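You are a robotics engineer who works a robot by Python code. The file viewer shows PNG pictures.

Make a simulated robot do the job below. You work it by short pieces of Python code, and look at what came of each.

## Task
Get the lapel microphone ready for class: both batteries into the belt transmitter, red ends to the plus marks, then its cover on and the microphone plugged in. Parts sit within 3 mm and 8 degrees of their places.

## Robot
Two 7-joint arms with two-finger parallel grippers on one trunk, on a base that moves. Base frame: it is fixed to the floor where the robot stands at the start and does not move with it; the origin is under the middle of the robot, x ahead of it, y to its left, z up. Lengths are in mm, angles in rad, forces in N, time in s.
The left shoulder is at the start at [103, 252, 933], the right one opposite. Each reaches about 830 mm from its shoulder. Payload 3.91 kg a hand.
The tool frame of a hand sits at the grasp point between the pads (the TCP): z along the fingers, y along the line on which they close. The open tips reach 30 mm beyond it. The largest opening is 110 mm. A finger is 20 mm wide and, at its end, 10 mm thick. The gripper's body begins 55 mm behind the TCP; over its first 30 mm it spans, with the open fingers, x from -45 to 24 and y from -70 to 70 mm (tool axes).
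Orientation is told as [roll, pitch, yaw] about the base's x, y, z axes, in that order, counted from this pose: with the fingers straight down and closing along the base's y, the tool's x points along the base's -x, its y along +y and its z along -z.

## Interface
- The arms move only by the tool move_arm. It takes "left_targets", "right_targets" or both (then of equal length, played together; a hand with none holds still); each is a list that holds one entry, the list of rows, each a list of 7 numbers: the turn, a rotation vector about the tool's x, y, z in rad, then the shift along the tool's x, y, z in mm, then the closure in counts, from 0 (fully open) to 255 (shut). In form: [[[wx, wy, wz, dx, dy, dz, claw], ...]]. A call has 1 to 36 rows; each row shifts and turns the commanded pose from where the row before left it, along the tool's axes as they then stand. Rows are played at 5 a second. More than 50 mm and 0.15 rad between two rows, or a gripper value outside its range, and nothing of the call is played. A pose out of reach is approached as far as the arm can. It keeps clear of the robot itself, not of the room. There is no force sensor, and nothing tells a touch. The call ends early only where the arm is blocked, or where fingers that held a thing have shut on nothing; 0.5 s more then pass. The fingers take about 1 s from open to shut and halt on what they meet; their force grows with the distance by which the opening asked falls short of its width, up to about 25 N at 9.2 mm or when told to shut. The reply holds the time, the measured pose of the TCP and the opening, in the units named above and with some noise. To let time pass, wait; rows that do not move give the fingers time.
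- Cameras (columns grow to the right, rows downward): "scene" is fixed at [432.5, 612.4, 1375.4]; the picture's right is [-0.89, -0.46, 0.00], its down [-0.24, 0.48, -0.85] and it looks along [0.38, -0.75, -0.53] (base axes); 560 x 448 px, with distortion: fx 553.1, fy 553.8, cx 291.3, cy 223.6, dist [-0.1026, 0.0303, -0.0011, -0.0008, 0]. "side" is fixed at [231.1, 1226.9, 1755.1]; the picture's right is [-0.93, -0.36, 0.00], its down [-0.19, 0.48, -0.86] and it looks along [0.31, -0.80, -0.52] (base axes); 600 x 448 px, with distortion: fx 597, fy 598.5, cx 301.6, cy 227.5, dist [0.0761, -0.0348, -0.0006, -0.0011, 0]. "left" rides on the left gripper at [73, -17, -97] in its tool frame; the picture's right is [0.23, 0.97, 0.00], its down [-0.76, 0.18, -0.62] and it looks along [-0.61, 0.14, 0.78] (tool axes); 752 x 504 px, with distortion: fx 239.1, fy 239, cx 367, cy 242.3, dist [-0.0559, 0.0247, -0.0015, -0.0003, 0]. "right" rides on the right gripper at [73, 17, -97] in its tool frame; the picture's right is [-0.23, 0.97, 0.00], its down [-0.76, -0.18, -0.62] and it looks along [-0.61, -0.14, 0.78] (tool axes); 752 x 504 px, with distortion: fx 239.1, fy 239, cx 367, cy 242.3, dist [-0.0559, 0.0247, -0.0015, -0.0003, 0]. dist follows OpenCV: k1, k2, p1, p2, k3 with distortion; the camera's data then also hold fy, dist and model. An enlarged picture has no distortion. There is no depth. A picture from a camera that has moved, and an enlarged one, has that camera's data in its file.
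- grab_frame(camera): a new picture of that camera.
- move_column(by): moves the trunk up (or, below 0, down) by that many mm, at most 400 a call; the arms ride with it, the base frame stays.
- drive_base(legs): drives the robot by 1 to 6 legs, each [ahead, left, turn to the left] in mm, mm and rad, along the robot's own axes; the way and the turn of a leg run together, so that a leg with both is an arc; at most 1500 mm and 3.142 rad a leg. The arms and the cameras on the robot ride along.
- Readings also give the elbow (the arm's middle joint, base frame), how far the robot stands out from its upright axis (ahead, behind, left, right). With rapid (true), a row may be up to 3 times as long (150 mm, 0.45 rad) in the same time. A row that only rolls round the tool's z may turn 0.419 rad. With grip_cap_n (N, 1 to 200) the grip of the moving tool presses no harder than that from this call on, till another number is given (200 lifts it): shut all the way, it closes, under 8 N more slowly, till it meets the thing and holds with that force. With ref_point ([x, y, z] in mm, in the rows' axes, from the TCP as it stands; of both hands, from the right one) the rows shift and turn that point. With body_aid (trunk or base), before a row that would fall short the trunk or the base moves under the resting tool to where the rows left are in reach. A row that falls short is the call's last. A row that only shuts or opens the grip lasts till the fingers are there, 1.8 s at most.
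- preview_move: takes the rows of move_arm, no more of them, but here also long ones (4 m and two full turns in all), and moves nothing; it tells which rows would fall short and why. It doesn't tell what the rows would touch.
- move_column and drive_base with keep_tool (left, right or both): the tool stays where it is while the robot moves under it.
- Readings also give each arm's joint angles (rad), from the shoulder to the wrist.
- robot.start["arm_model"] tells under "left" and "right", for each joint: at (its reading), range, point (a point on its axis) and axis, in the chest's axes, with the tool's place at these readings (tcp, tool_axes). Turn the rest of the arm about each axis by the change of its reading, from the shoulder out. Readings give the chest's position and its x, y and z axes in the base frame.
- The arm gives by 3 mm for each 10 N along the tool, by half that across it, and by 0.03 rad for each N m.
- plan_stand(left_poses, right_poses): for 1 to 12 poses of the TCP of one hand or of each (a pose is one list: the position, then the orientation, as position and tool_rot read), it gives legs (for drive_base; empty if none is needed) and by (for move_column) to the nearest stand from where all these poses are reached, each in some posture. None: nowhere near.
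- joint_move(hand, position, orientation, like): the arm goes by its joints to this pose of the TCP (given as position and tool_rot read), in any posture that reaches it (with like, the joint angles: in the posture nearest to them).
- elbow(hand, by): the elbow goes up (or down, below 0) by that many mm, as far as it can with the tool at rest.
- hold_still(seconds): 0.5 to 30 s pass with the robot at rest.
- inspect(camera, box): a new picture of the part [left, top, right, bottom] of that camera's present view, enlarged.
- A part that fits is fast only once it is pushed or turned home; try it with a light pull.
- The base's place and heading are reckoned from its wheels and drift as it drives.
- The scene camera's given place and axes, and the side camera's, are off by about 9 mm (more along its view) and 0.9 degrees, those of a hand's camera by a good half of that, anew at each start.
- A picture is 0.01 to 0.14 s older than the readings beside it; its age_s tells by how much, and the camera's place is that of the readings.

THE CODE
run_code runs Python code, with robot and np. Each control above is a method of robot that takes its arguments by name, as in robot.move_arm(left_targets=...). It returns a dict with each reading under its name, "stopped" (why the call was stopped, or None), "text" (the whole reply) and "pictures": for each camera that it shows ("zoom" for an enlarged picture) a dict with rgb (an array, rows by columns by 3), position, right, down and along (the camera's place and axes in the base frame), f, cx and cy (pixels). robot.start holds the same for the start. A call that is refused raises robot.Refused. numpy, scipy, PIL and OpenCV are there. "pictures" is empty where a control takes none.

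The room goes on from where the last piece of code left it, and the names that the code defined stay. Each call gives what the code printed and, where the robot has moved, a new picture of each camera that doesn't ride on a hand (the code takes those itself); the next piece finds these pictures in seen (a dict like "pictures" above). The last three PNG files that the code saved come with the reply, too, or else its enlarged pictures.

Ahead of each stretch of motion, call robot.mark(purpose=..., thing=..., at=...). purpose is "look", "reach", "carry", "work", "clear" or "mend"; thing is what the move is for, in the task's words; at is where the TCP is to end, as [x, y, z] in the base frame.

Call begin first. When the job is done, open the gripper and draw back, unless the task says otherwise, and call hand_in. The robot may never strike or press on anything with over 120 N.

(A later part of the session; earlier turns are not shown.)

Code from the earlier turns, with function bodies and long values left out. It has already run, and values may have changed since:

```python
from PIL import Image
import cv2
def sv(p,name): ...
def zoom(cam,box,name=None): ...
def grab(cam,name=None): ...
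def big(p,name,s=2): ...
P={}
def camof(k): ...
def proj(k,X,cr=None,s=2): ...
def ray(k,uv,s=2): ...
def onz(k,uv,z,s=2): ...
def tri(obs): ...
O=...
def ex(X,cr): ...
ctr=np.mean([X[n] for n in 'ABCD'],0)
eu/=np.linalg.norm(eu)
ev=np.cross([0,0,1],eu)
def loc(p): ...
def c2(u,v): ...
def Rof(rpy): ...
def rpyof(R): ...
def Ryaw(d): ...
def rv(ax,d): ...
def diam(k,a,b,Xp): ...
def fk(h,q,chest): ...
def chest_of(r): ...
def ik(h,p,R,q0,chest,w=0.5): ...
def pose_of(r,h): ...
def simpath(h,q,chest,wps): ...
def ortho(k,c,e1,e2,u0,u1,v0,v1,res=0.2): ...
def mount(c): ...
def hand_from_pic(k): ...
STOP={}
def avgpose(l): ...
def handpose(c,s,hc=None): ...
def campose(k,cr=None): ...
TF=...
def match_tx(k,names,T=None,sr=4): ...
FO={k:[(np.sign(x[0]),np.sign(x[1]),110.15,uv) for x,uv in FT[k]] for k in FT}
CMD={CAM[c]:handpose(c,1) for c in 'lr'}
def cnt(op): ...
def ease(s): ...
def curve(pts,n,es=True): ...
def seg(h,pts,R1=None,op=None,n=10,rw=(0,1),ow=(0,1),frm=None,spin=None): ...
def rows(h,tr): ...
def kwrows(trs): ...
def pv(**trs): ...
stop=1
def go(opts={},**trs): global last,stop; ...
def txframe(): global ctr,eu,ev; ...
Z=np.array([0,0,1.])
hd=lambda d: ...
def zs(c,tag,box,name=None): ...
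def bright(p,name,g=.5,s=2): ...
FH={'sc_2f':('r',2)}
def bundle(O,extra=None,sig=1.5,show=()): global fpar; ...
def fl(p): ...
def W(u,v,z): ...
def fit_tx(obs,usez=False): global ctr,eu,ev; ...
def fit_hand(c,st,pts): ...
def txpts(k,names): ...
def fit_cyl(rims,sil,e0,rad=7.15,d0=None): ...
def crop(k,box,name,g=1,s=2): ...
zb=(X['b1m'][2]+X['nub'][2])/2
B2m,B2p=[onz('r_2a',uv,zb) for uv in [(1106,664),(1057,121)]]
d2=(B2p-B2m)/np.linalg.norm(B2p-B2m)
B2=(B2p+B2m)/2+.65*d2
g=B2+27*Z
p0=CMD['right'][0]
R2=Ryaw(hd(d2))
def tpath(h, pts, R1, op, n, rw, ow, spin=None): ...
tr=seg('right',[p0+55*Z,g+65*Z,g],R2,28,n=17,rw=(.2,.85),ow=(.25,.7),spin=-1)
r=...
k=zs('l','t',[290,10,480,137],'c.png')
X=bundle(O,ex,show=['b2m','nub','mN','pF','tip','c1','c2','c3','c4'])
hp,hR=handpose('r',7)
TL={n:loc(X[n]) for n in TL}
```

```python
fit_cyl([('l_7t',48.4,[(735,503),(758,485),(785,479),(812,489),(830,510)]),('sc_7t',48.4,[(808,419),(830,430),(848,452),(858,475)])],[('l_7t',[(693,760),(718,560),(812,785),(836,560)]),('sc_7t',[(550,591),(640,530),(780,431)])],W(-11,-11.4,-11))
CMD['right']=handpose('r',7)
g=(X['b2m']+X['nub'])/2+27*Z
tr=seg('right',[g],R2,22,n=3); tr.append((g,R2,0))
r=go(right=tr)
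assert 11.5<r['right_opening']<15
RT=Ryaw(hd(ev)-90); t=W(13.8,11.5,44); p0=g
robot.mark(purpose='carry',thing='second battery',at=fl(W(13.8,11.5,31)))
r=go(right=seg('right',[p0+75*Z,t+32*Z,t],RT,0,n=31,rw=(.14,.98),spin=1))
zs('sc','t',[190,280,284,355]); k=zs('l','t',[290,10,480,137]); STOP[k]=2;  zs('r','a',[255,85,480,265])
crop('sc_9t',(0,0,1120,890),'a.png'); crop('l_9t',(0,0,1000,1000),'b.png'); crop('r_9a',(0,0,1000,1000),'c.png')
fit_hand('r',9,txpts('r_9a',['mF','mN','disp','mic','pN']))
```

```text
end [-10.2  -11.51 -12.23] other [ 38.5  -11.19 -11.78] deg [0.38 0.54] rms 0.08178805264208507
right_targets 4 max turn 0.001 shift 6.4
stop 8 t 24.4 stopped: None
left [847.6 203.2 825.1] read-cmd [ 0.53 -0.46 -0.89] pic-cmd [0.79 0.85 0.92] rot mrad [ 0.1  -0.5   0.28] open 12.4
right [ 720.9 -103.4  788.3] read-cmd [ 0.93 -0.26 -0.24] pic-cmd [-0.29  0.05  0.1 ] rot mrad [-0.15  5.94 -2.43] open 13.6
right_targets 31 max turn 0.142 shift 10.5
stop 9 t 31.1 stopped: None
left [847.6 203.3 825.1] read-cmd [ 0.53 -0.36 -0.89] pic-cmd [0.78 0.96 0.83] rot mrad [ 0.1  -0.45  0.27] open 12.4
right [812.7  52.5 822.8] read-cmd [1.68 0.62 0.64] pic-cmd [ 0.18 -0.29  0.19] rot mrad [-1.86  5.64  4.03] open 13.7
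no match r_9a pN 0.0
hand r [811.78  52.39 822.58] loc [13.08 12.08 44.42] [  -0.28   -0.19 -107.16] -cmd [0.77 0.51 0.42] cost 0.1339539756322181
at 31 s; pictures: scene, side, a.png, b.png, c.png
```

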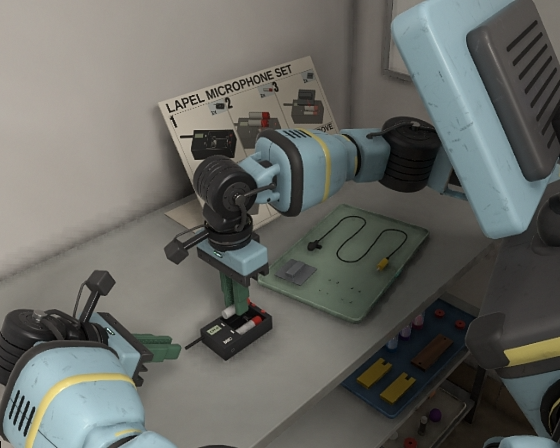

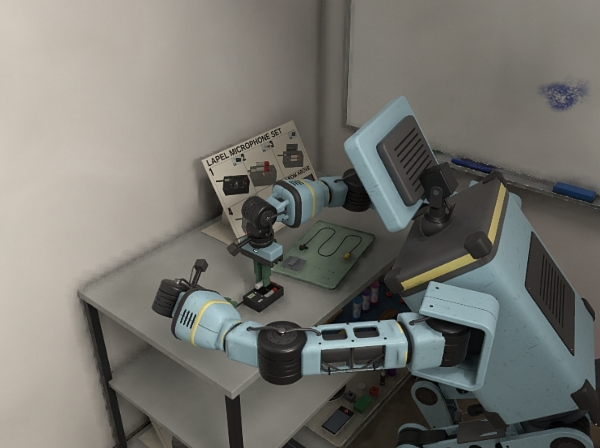

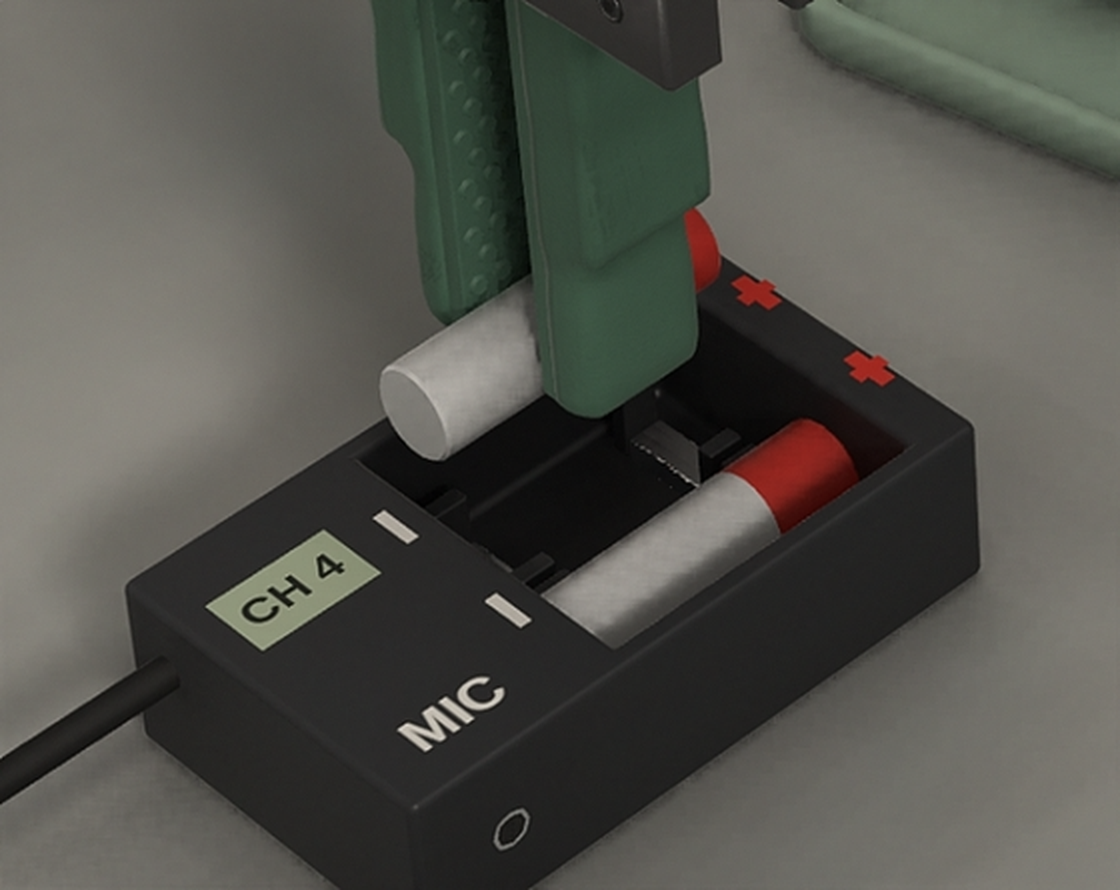

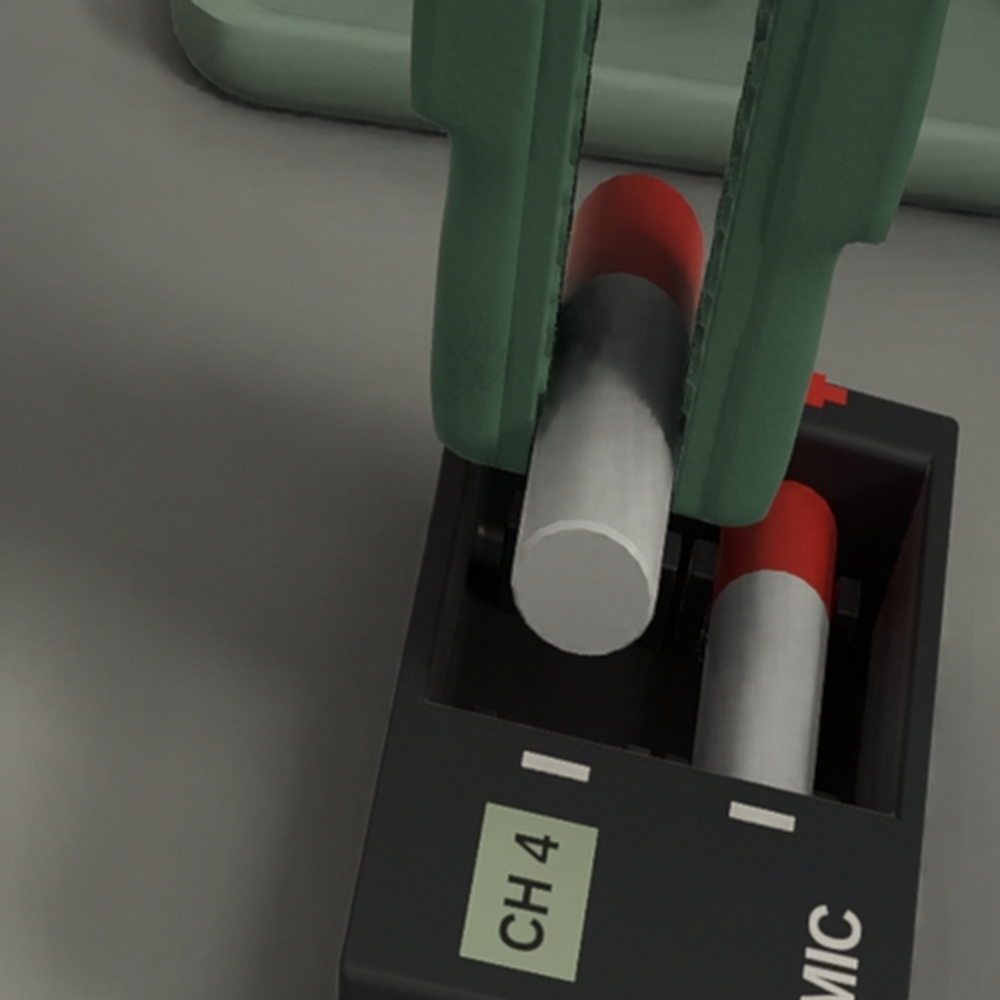

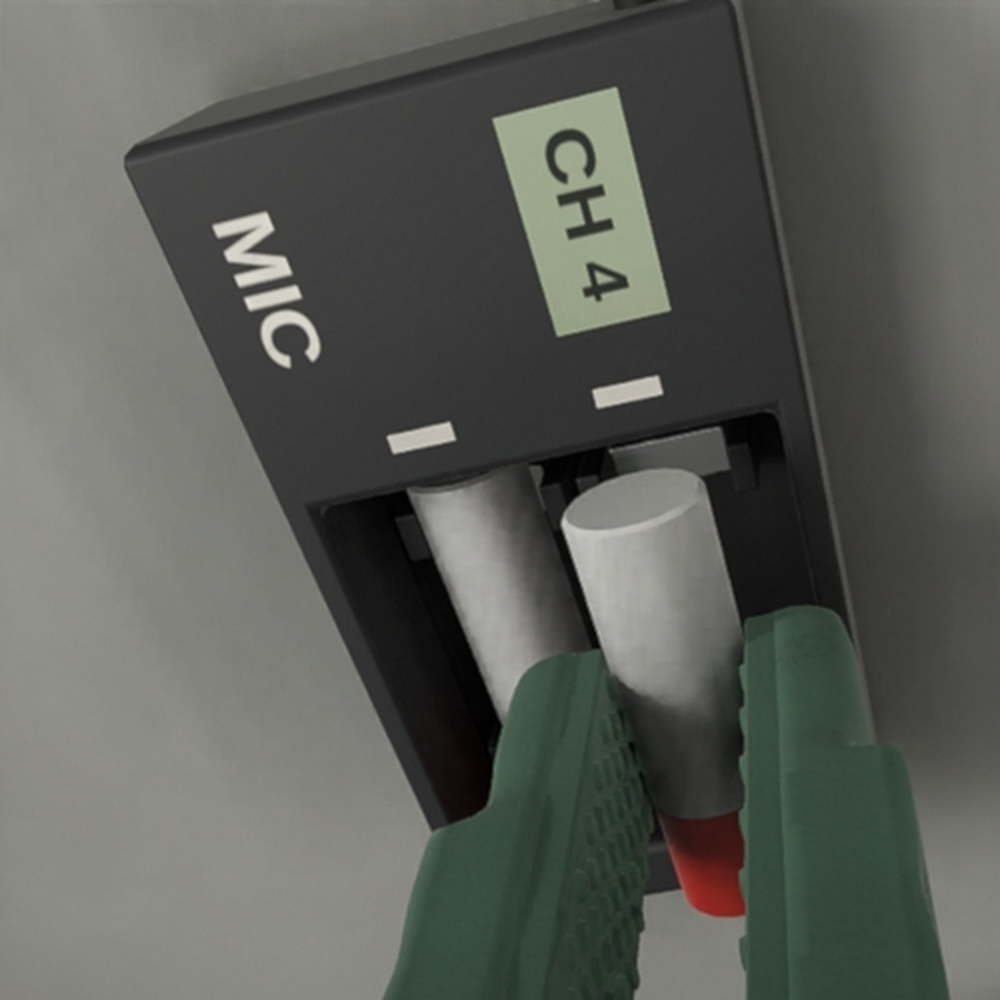

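```python
e=tri([('sc_9t',(412,414)),('l_9t',(582,592)),('r_9a',(633,500))]); le=loc(e); print(le)
CMD['right']=handpose('r',9); lh=loc(CMD['right'][0])
du,dv=-10.7-le[0],11.45-(le[1]+lh[1])/2; print(du,dv); assert abs(du)<3 and abs(dv)<3
t=CMD['right'][0]+du*eu+dv*ev+(30.7-lh[2])*Z
tr=seg('right',[t+7*Z,t],RT,0,n=5); tr.append(tr[-1]); tr.append((t,RT,18))
r=go(right=tr)
def three():
    zs('sc','t',[190,280,284,355]); k=zs('l','t',[290,10,480,137]); STOP[k]=2;  zs('r','a',[255,85,480,265])
    crop(f'sc_{stop}t',(0,0,1120,890),'a.png'); crop(f'l_{stop}t',(0,0,1100,1000),'b.png'); crop(f'r_{stop}a',(0,0,1100,1000),'c.png')
three()
fit_tx({'sc_10t':match_tx('sc_10t',list(TF)),'l_10t':match_tx('l_10t',['pN','mF','mN','disp'])})
fit_hand('r',10,txpts('r_10a',['mF','mN','disp','mic']))
```

```text
[-12.88  12.07  16.63]
2.180173515360833 -0.6259675835810707
right_targets 7 max turn 0.002 shift 3.8
stop 10 t 32.7 stopped: None
left [847.6 203.2 825.1] read-cmd [ 0.53 -0.46 -0.89] pic-cmd [0.79 0.86 0.82] rot mrad [ 0.1  -0.51  0.25] open 12.4
right [810.9  48.5 809.1] read-cmd [ 0.37 -2.    0.24] pic-cmd [-0.24  0.33  0.06] rot mrad [ 1.16 -2.99 -5.08] open 17.6
no match l_10t pN 0.5400394
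tx [804.11  68.54 778.16] [0.83 0.04 0.  ] turn 0.17890599651184047 rms 0.6805077035242921
hand r [810.08  50.04 809.04] loc [15.85 11.26 30.88] [   0.14    0.12 -107.69] -cmd [-0.46 -0.46  0.18] cost 0.29603960412874186
at 33 s; pictures: scene, side, a.png, b.png, c.png
```

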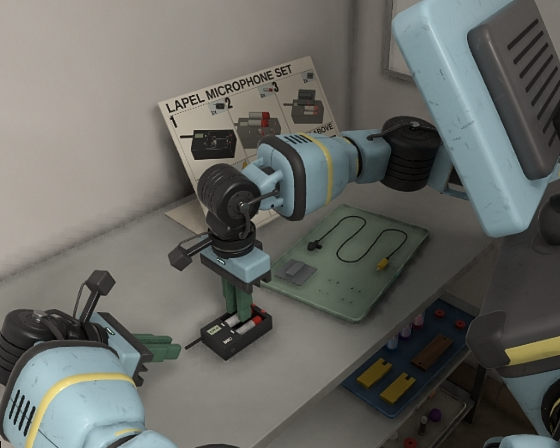

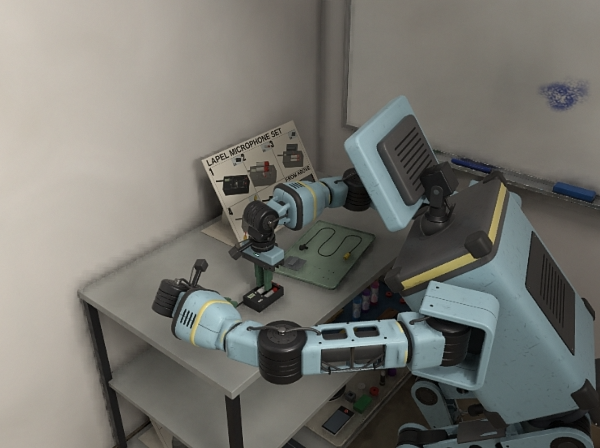

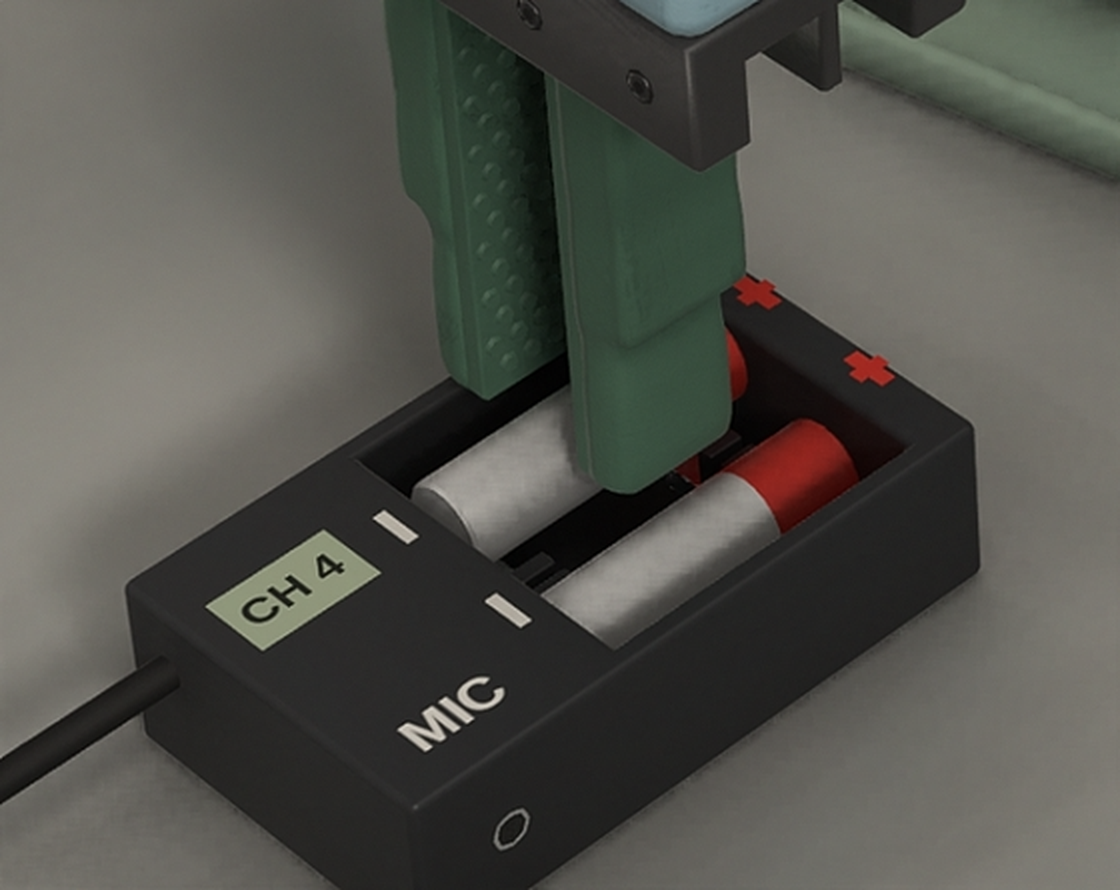

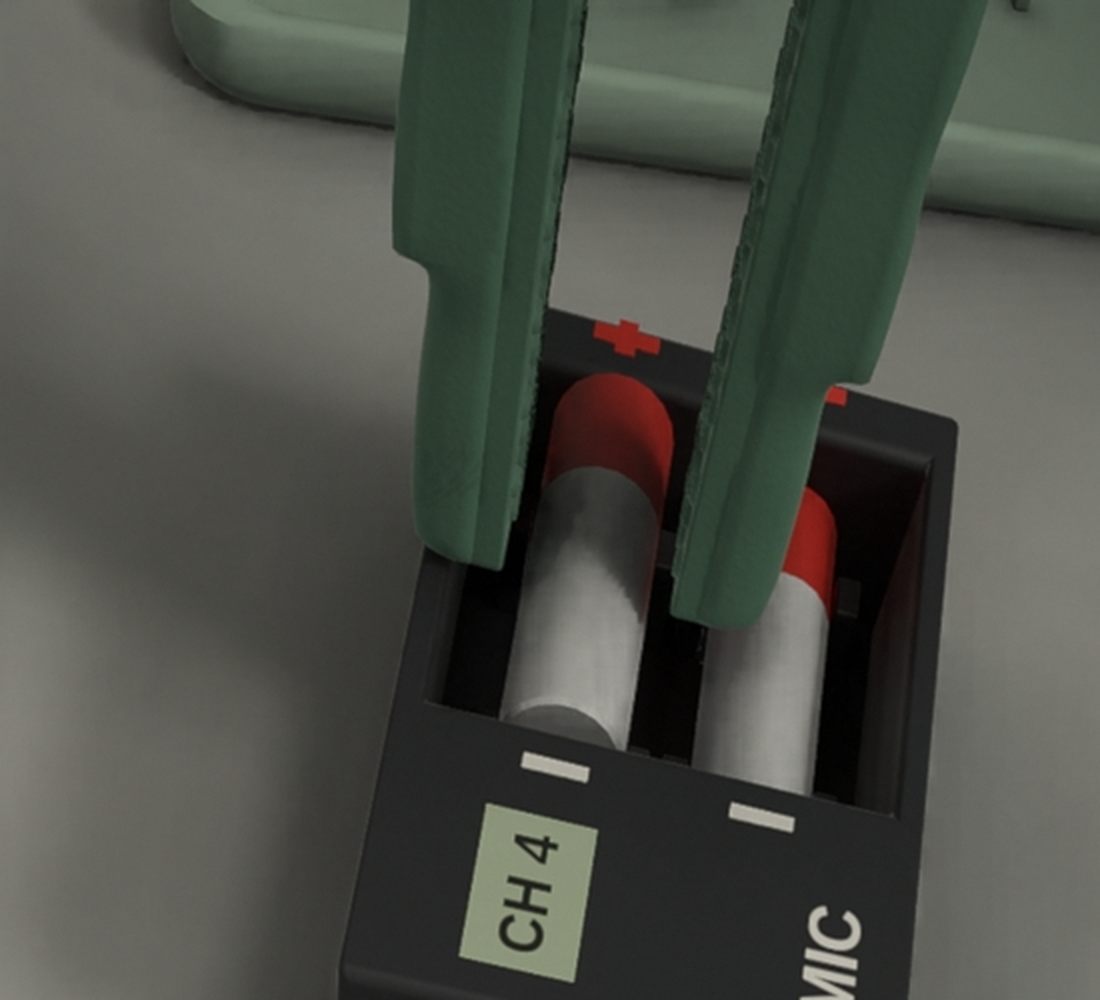

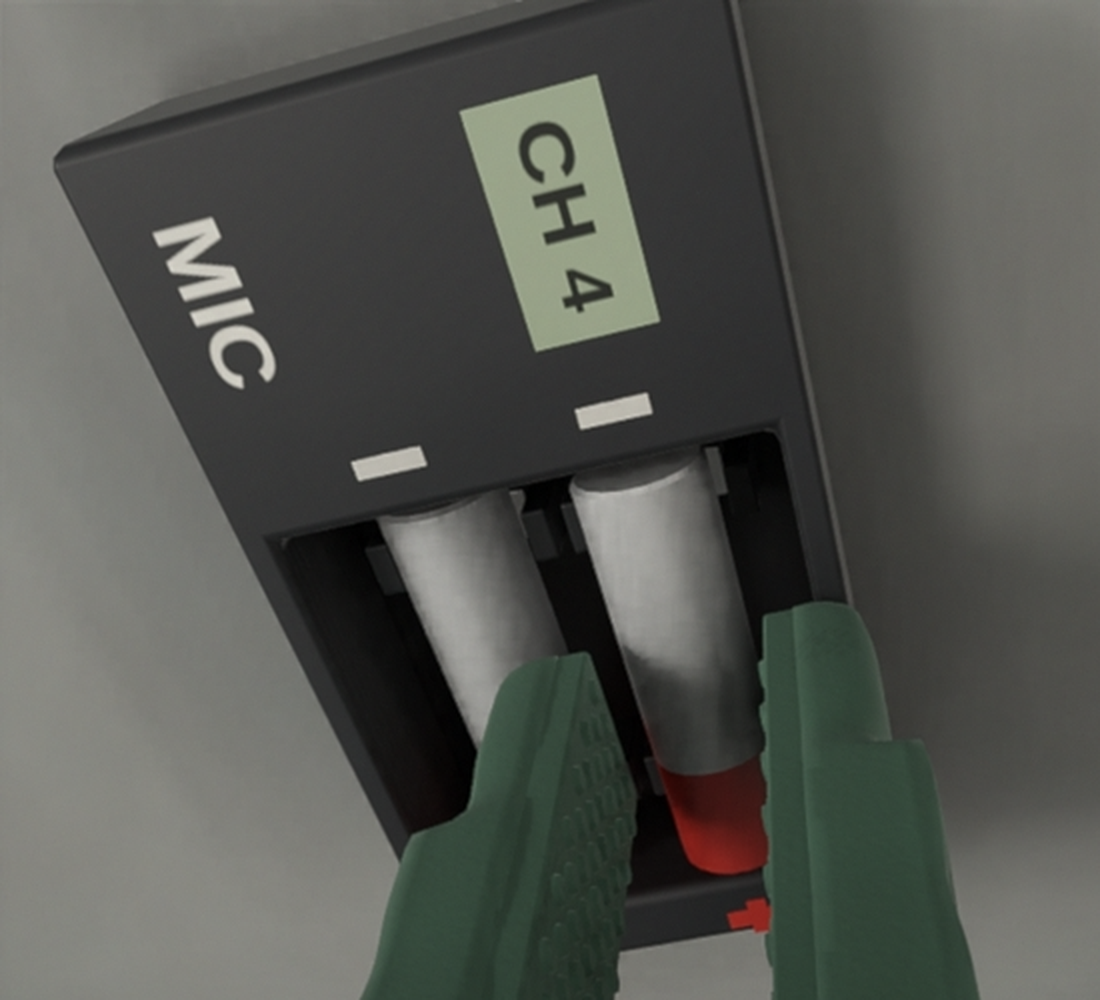

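```python
CMD['right']=handpose('r',10); RT=Ryaw(hd(ev)-90)
a=W(14,11.4,36); b=W(14,11.4,19.2)
robot.mark(purpose='work',thing='second battery',at=fl(W(14,11.4,25)))
tr=[(a-1.5*Z+eu*.6,RT,18),(a,RT,17),(a,RT,0)]+seg('right',[b],RT,0,n=7,frm=(a,RT,0))
r=go(right=tr)
zs('sc','t',[190,280,284,355],'a.png'); zs('r','a',[255,85,480,265])
fit_tx({'sc_11t':match_tx('sc_11t',list(TF))})
fit_hand('r',11,txpts('r_11a',['mF','mN','disp','mic']))
bar=np.array([tri([('sc_c',a),('r_2c',b)]) for a,b in [((400,440),(917,275)),((553,301),(797,807)),((632,330),(612,847)),((483,471),(702,326))]]); print(bar,bar.mean(0))
cc=np.array([X['c%d'%i] for i in (1,2,3,4)]); print(cc.mean(0),hd(cc[0]+cc[3]-cc[1]-cc[2]),np.linalg.norm(cc-np.roll(cc,1,0),axis=1),np.linalg.norm(bar-np.roll(bar,1,0),axis=1))
```

```text
right_targets 10 max turn 0.004 shift 3.8
stop 11 t 36.0 stopped: None
left [847.1 203.3 825.5] read-cmd [ 0.03 -0.36 -0.49] pic-cmd [0.   0.39 0.83] rot mrad [ 0.58 -1.93  1.32] open 12.4
right [812.   51.8 802. ] read-cmd [1.24 0.04 4.64] pic-cmd [-1.23  0.55  5.99] rot mrad [ 2.69 -3.8   0.07] open 0.3
tx [803.96  68.51 778.16] [0.68 0.   0.  ] turn 0.23774218683332293 rms 0.23007624789299821
hand r [810.39  51.78 803.29] loc [14.03 11.16 25.12] [   0.15    0.22 -107.52] -cmd [-0.37  0.02  5.92] cost 0.466963996070707
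[[ 800.01  -92.29  767.82]
 [ 794.76 -133.62  768.33]
 [ 780.43 -132.49  767.9 ]
 [ 785.14  -90.38  768.33]] [ 790.08 -112.2   768.1 ]
[ 789.95 -112.16  759.29] 83.35222366065715 [57.46 57.43 57.5  57.36] [15.   41.66 14.38 42.37]
at 36 s; pictures: scene, side, a.png
```

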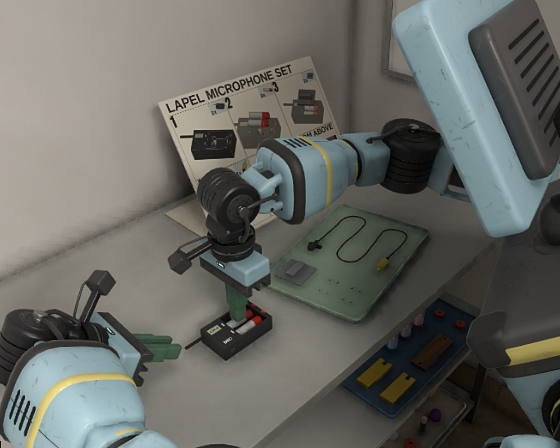

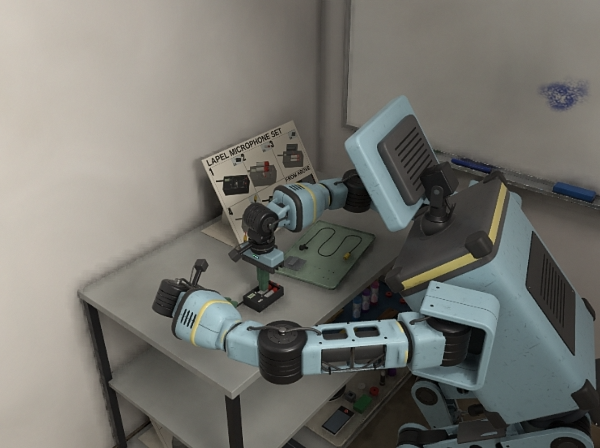

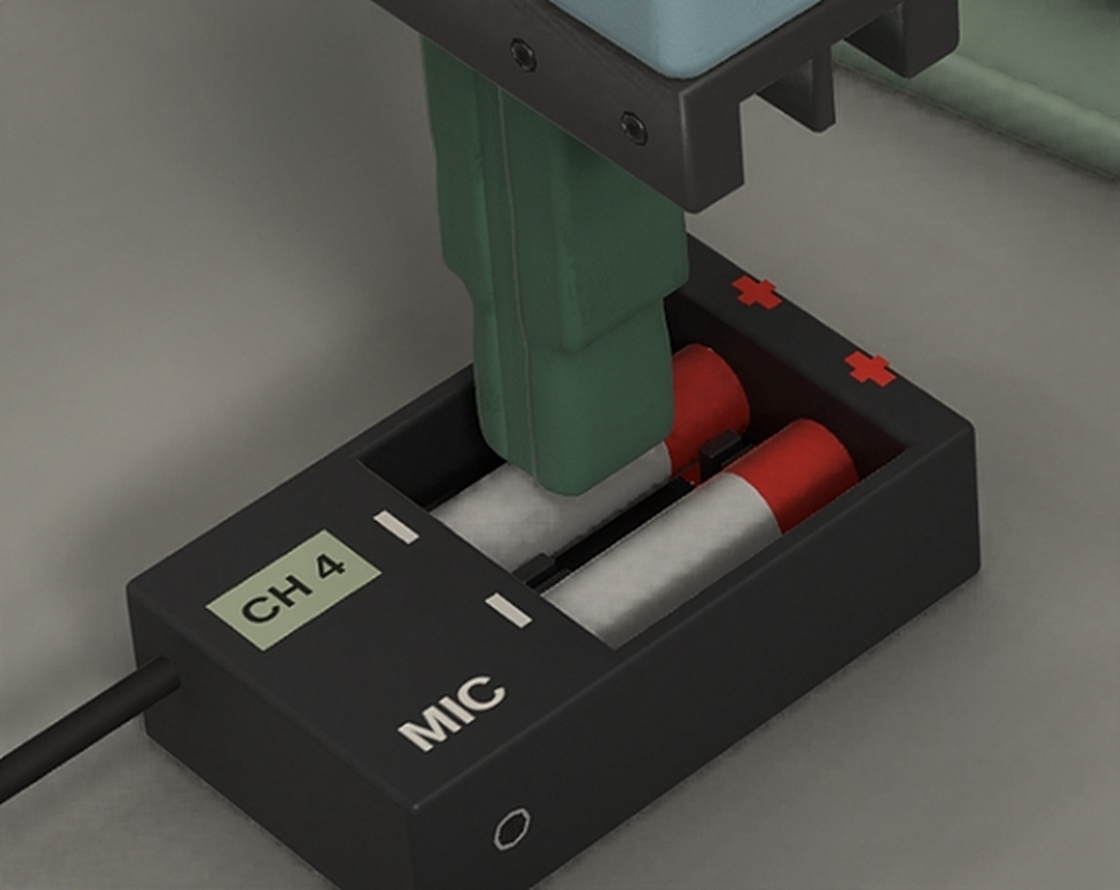

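```python
g=cc.mean(0)+31.6*Z; RC=Ryaw(83.3-180); p0=CMD['right'][0]
robot.mark(purpose='reach',thing='cover',at=fl(g))
r=go(right=seg('right',[p0+52*Z,g+60*Z,g],RC,30,n=14,rw=(.2,.8),ow=(.25,.6)))
zs('sc','t',[190,280,284,355]); k=zs('l','t',[290,10,480,137]); STOP[k]=2; zs('r','a',[255,130,480,280],'a.png')
crop('l_12t',(200,200,1100,1000),'b.png'); crop('sc_12t',(0,150,1120,890),'c.png')
fit_tx({'sc_12t':match_tx('sc_12t',list(TF)),'l_12t':match_tx('l_12t',['pF','pN','mF','mN','disp'])})
print(proj('r_12a',cc))
```

```text
right_targets 14 max turn 0.028 shift 22.1
stop 12 t 39.1 stopped: None
left [847.6 203.3 825.3] read-cmd [ 0.53 -0.36 -0.69] pic-cmd [-1.55  0.99  0.05] rot mrad [-0.24 -0.41 -0.04] open 12.4
right [ 790.6 -113.3  789.9] read-cmd [ 0.65 -1.14 -0.99] pic-cmd [ 0.12 -0.51  1.46] rot mrad [-0.51  0.17 -0.02] open 30.1
tx [804.13  68.5  778.16] [ 0.85 -0.    0.  ] turn 0.31098292688871254 rms 0.8749901023611838
[[ 939.46  159.13]
 [1022.05  716.58]
 [ 486.23  810.38]
 [ 268.83  310.99]]
at 39 s; pictures: scene, side, a.png, b.png, c.png
```

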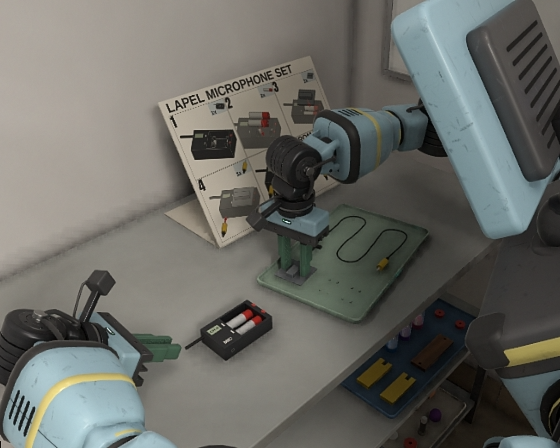

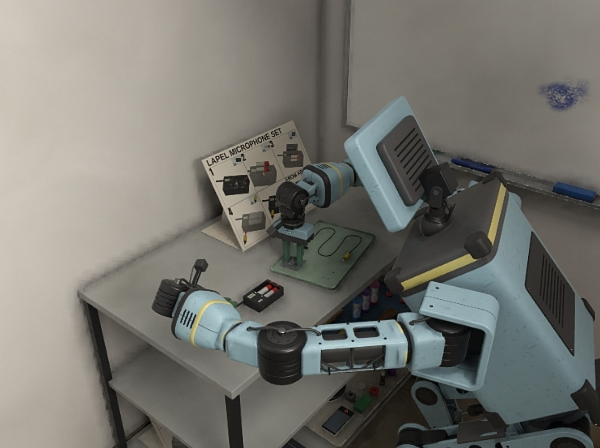

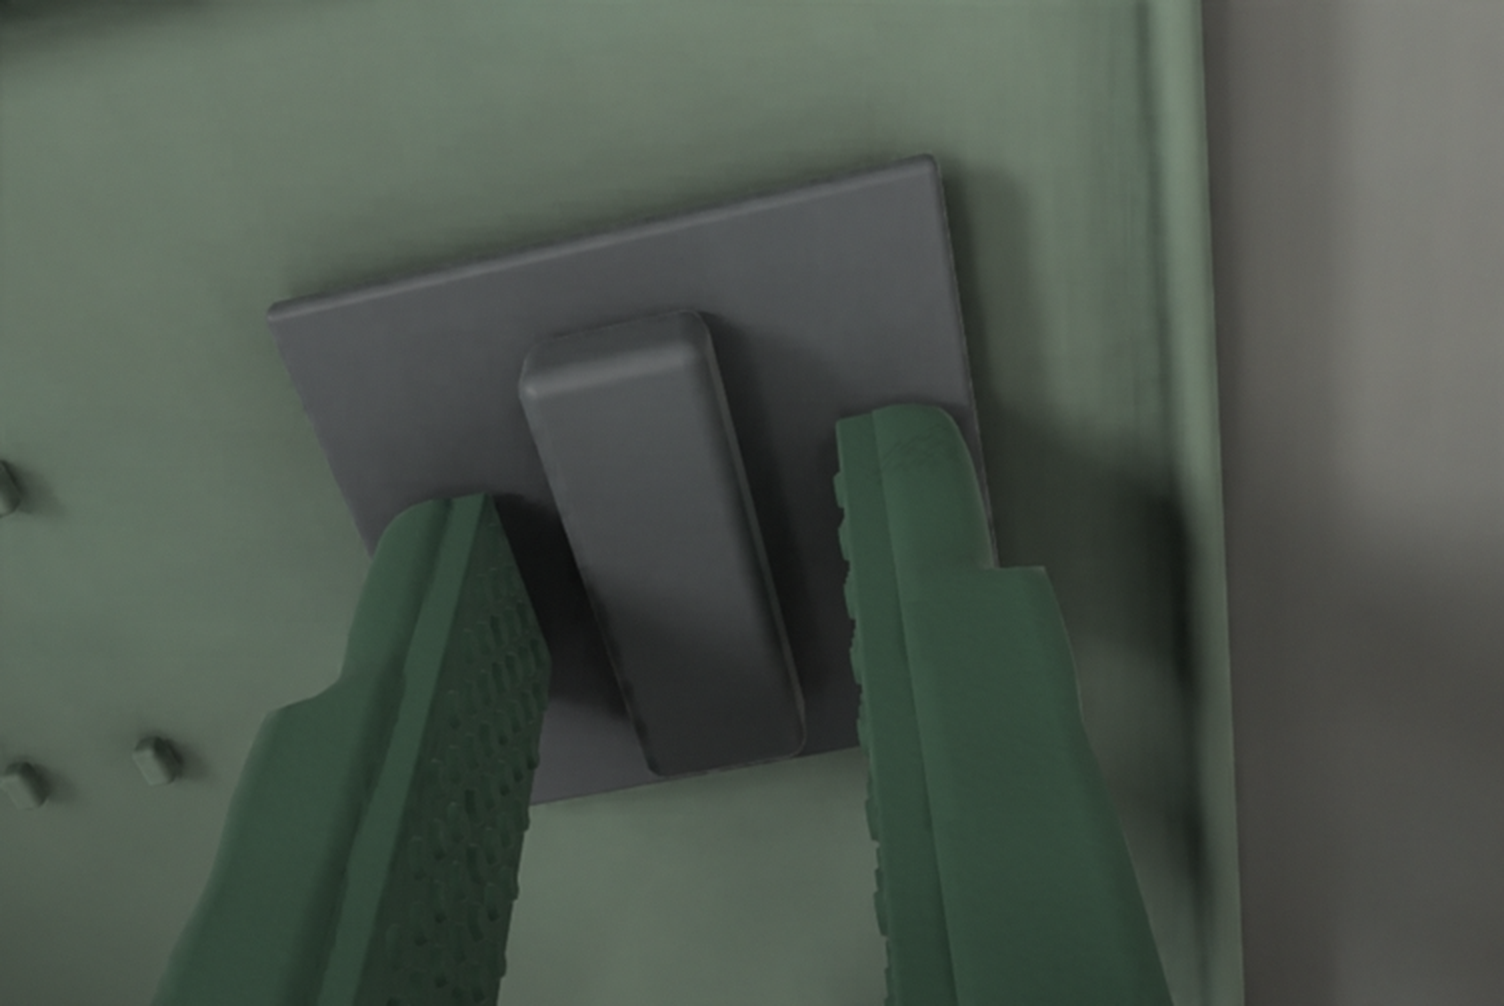

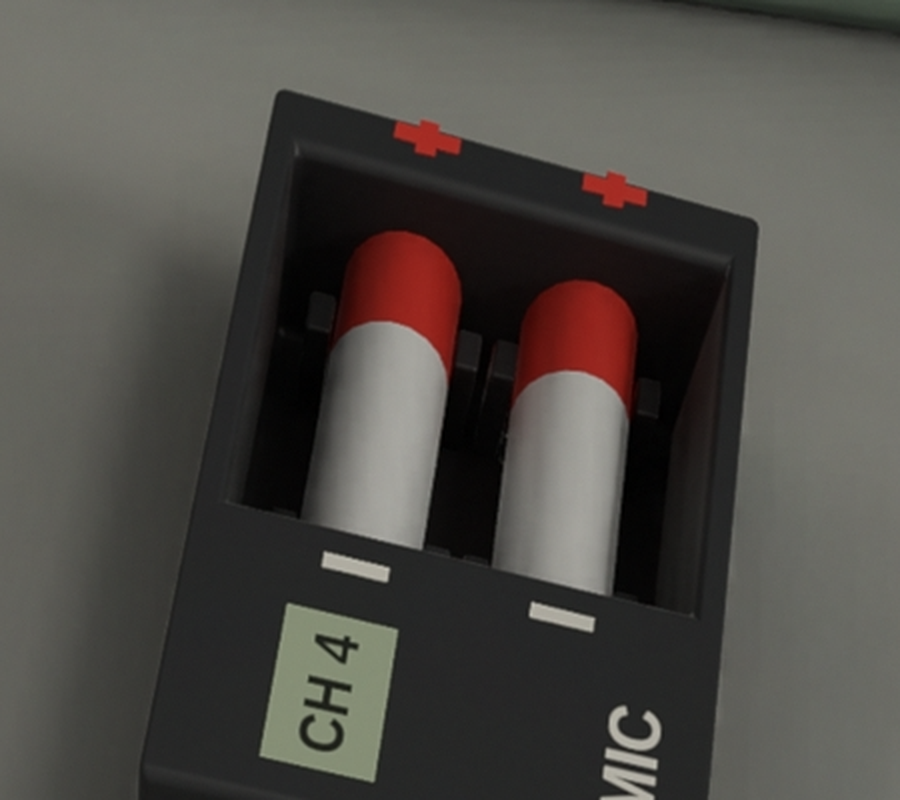

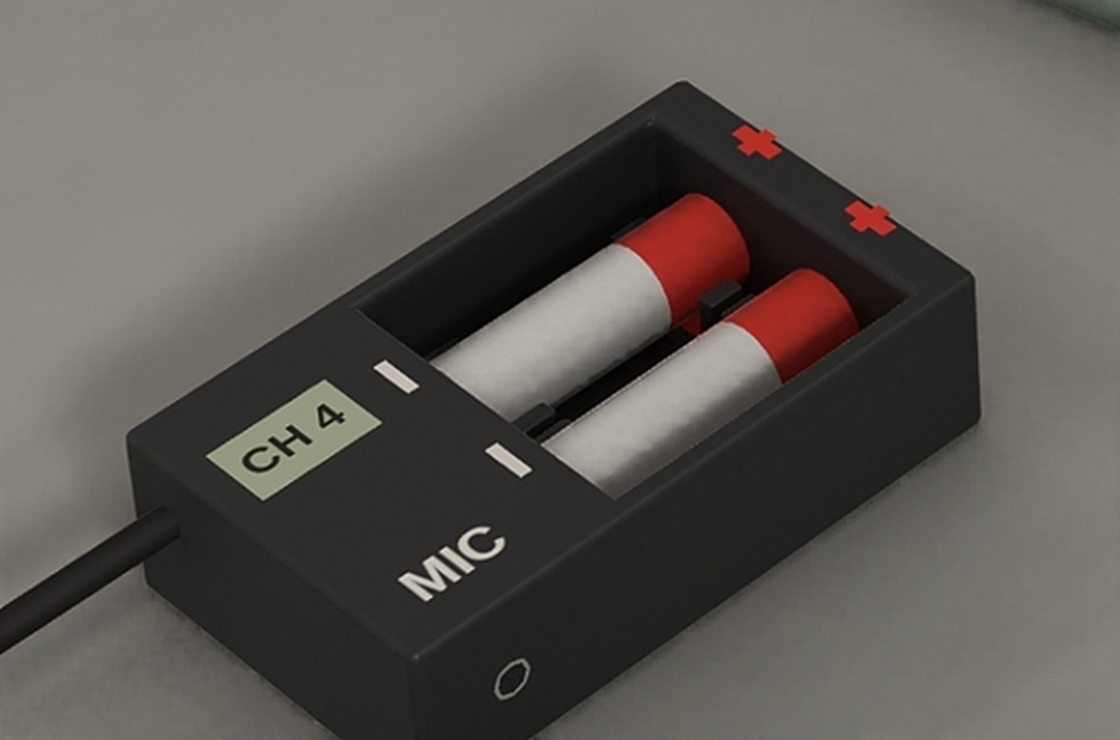

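```python
fit_cyl([('l_12t',48.4,[(550,457),(572,437),(600,431),(628,440),(650,461)]),('sc_12t',48.4,[(698,344),(720,355),(738,378),(749,403)])],[('l_12t',[(503,712),(534,530),(624,742),(655,550)]),('sc_12t',[(440,506),(550,435),(670,355),(570,546),(660,484)])],W(-11,11.4,-11))
CMD['right']=fit_hand('r',12,[('r_12a',cc[0],(939,159)),('r_12a',cc[3],(268,316))])
g=CMD['right'][0]
r=go(dict(grip_cap_n=22),right=[(g,CMD['right'][1],0)])
assert 11<r['right_opening']<18
RT=Ryaw(hd(ev)-90); t=W(13.9,0,45)
robot.mark(purpose='carry',thing='cover',at=fl(W(13.9,0,34)))
r=go(right=seg('right',[g+70*Z,t+30*Z,t],RT,0,n=13,rw=(.2,.85)))
three()
fit_hand('r',14,txpts('r_14a',['mF','mN','disp','mic']))
```

```text
end [-10.13  11.4  -11.47] other [ 38.57  11.49 -11.88] deg [ 0.1  -0.48] rms 0.13546567756710326
hand r [ 790.31 -112.92  790.77] loc [177.25  41.08  12.61] [  0.04  -0.03 -96.82] -cmd [ 0.36 -0.76 -0.12] cost 2.0091037427669782
right_targets 1 max turn 0.000 shift 0.0
stop 13 t 40.1 stopped: None
left [847.6 203.2 825.1] read-cmd [ 0.53 -0.46 -0.89] pic-cmd [-1.58  0.89 -0.14] rot mrad [-0.25 -0.31 -0.11] open 12.4
right [ 790.6 -113.1  790. ] read-cmd [ 0.29 -0.18 -0.77] pic-cmd [-0.31  0.36  1.67] rot mrad [0.13 0.58 2.1 ] open 15.1
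right_targets 13 max turn 0.027 shift 23.4
stop 14 t 43.2 stopped: None
left [847.5 203.2 825.2] read-cmd [ 0.43 -0.46 -0.79] pic-cmd [-1.66  0.8   0.05] rot mrad [-0.23 -0.42 -0.18] open 12.4
right [799.1  55.4 821.8] read-cmd [-0.87  0.16 -1.36] pic-cmd [-1.44 -0.25 -1.19] rot mrad [ 2.37 -3.67  2.89] open 15.0
hand r [798.88  55.36 822.26] loc [14.11 -1.08 44.1 ] [   0.16    0.2  -107.22] -cmd [-1.1   0.13 -0.9 ] cost 0.25692229444192194
at 43 s; pictures: scene, side, a.png, b.png, c.png
```

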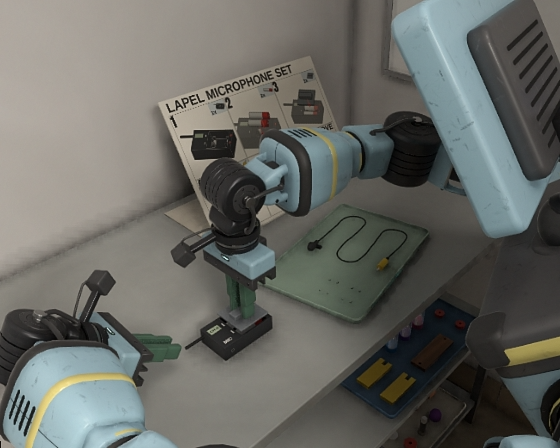

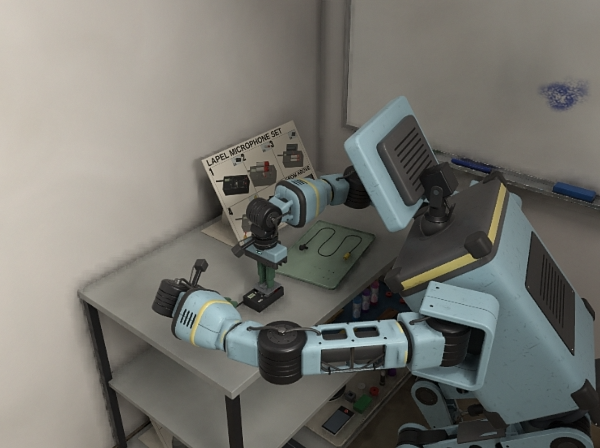

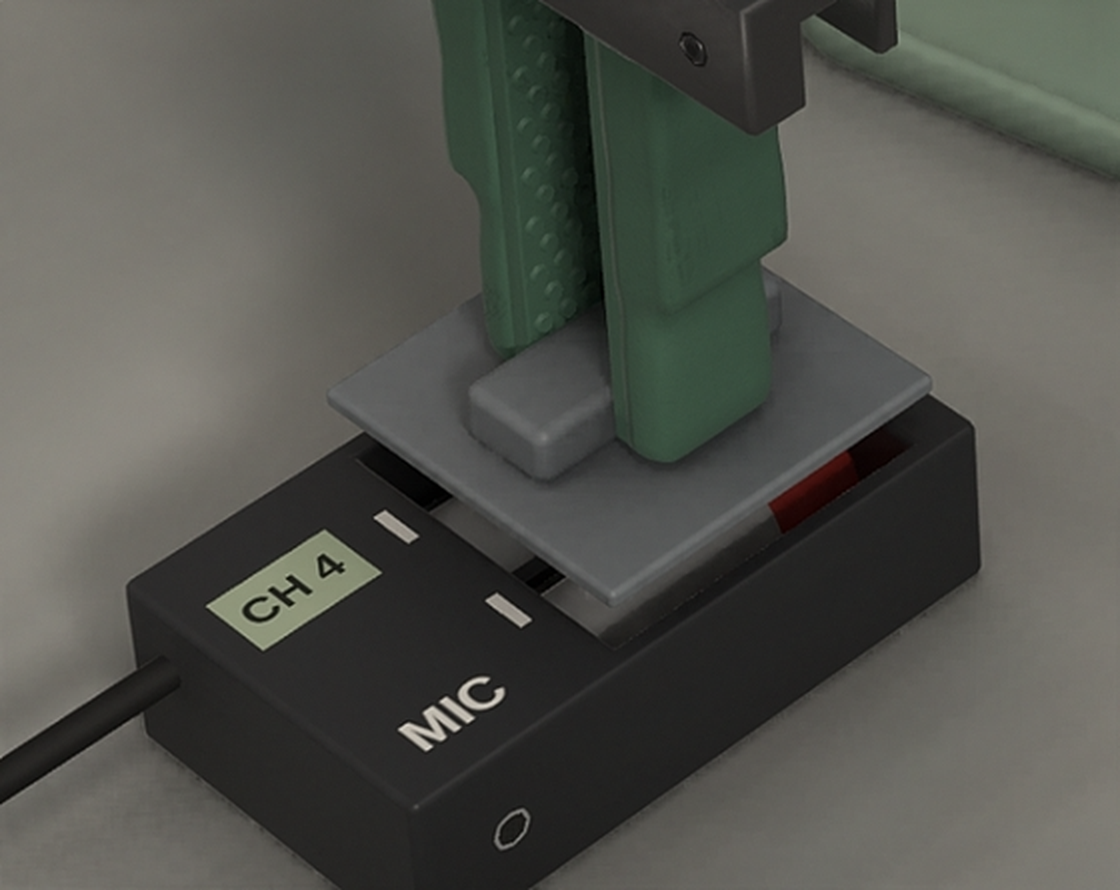

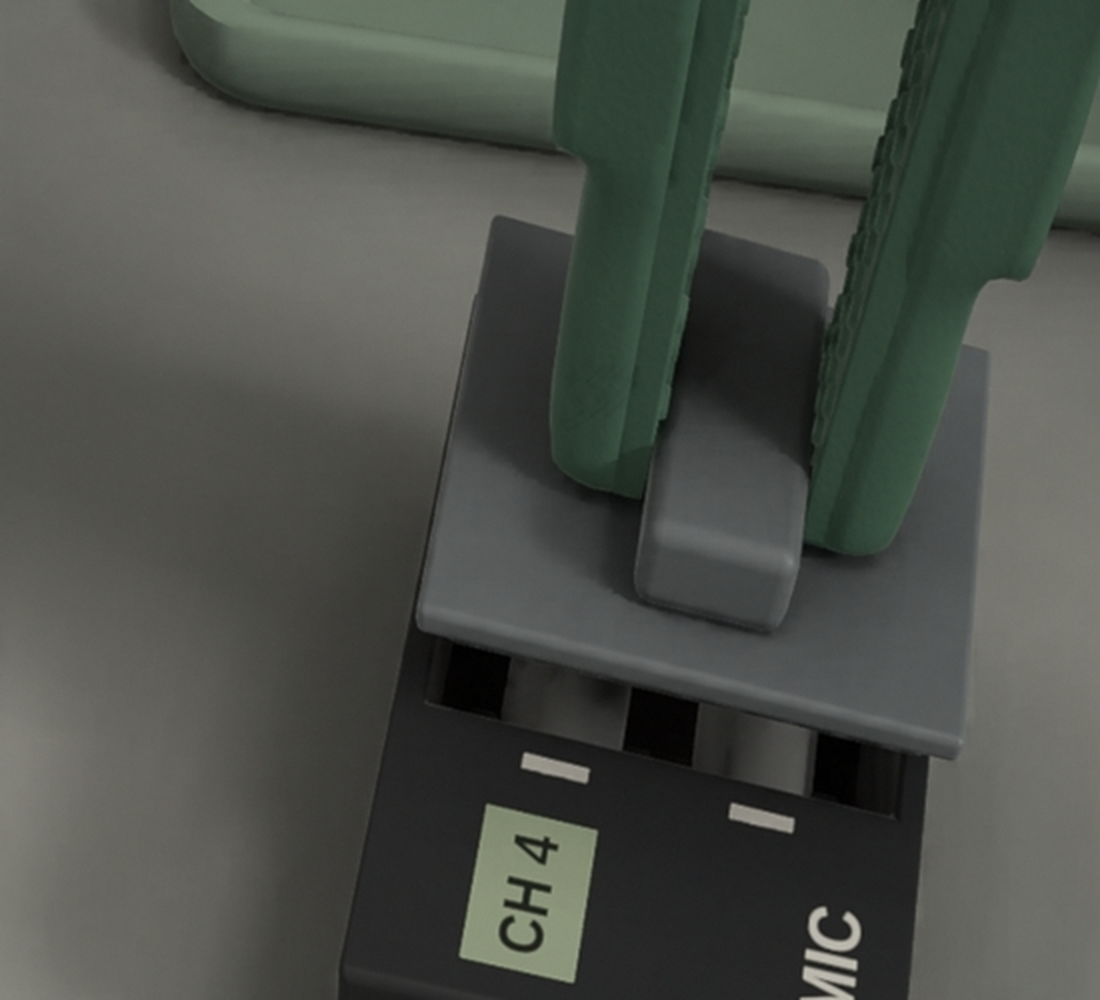

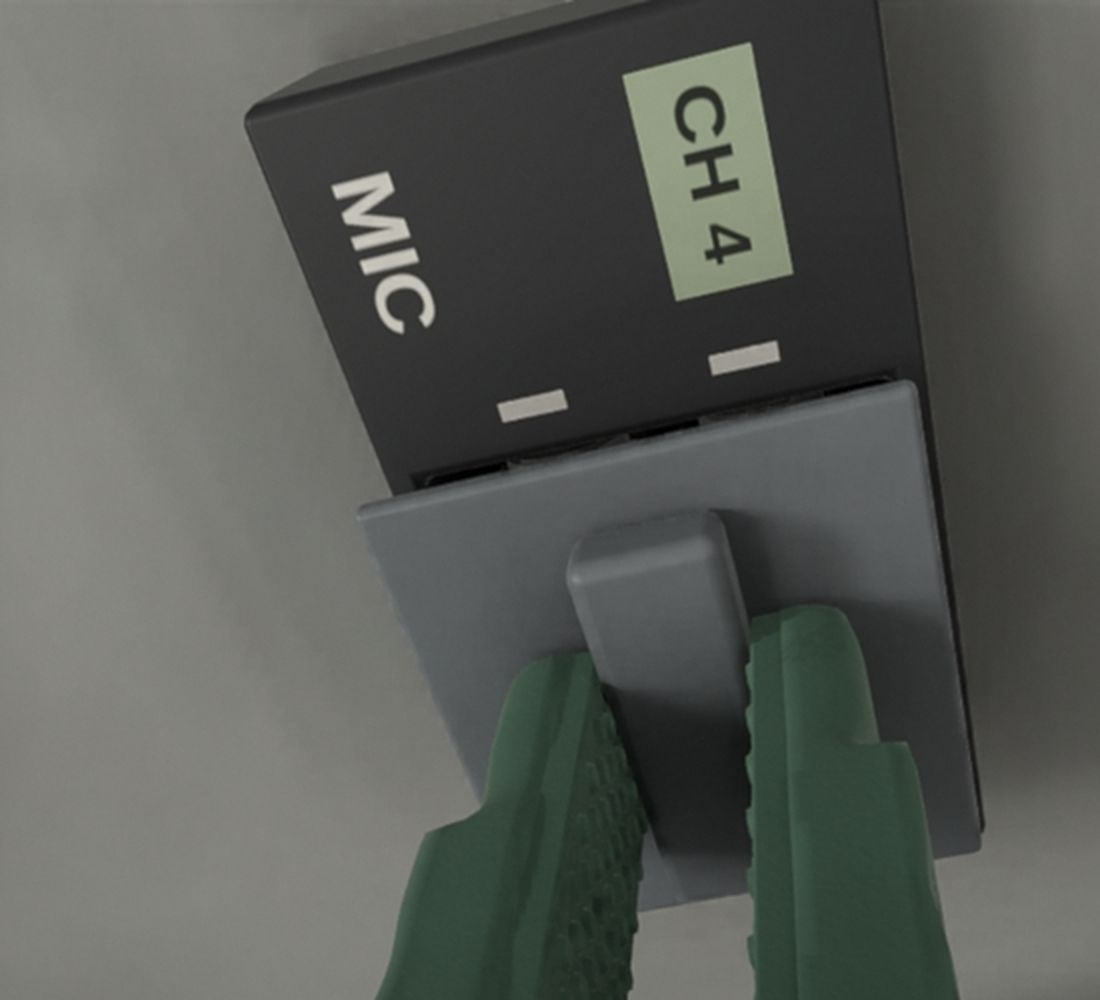

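```python
q=np.array([loc(tri(o)) for o in [[('sc_14t',(327,390)),('l_14t',(417,613)),('r_14a',(917,385))],[('l_14t',(494,213)),('r_14a',(982,851))],[('sc_14t',(933,378)),('l_14t',(990,351))],[('sc_14t',(612,594)),('l_14t',(964,745)),('r_14a',(357,518))]]])
print(q,q.mean(0)); du_=q[1]+q[2]-q[0]-q[3]; dv_=q[0]+q[1]-q[2]-q[3]; print(hd(du_),hd(dv_)-90)
ims=[ortho(k,ctr,eu,ev,-20,55,-35,35,.125) for k in('sc_12t','l_12t')]
im=np.hstack(ims); im=(255*(im/255.)**.5).astype(np.uint8).copy()
for off in (0,ims[0].shape[1]):
    for u in (-13,40.7):
        for v in (-26.4,26.4): cv2.drawMarker(im,(int(off+(u+20)*8),int((35-v)*8)),(0,255,0),cv2.MARKER_CROSS,14,1)
Image.fromarray(im).save('a.png')
```

```text
[[-15.13  28.06  12.02]
 [ 42.03  28.14  12.34]
 [ 42.66 -29.11  12.07]
 [-14.91 -29.53  12.57]] [13.66 -0.61 12.25]
0.25036166595604187 0.4244382070064745
at 43 s; pictures: a.png
```

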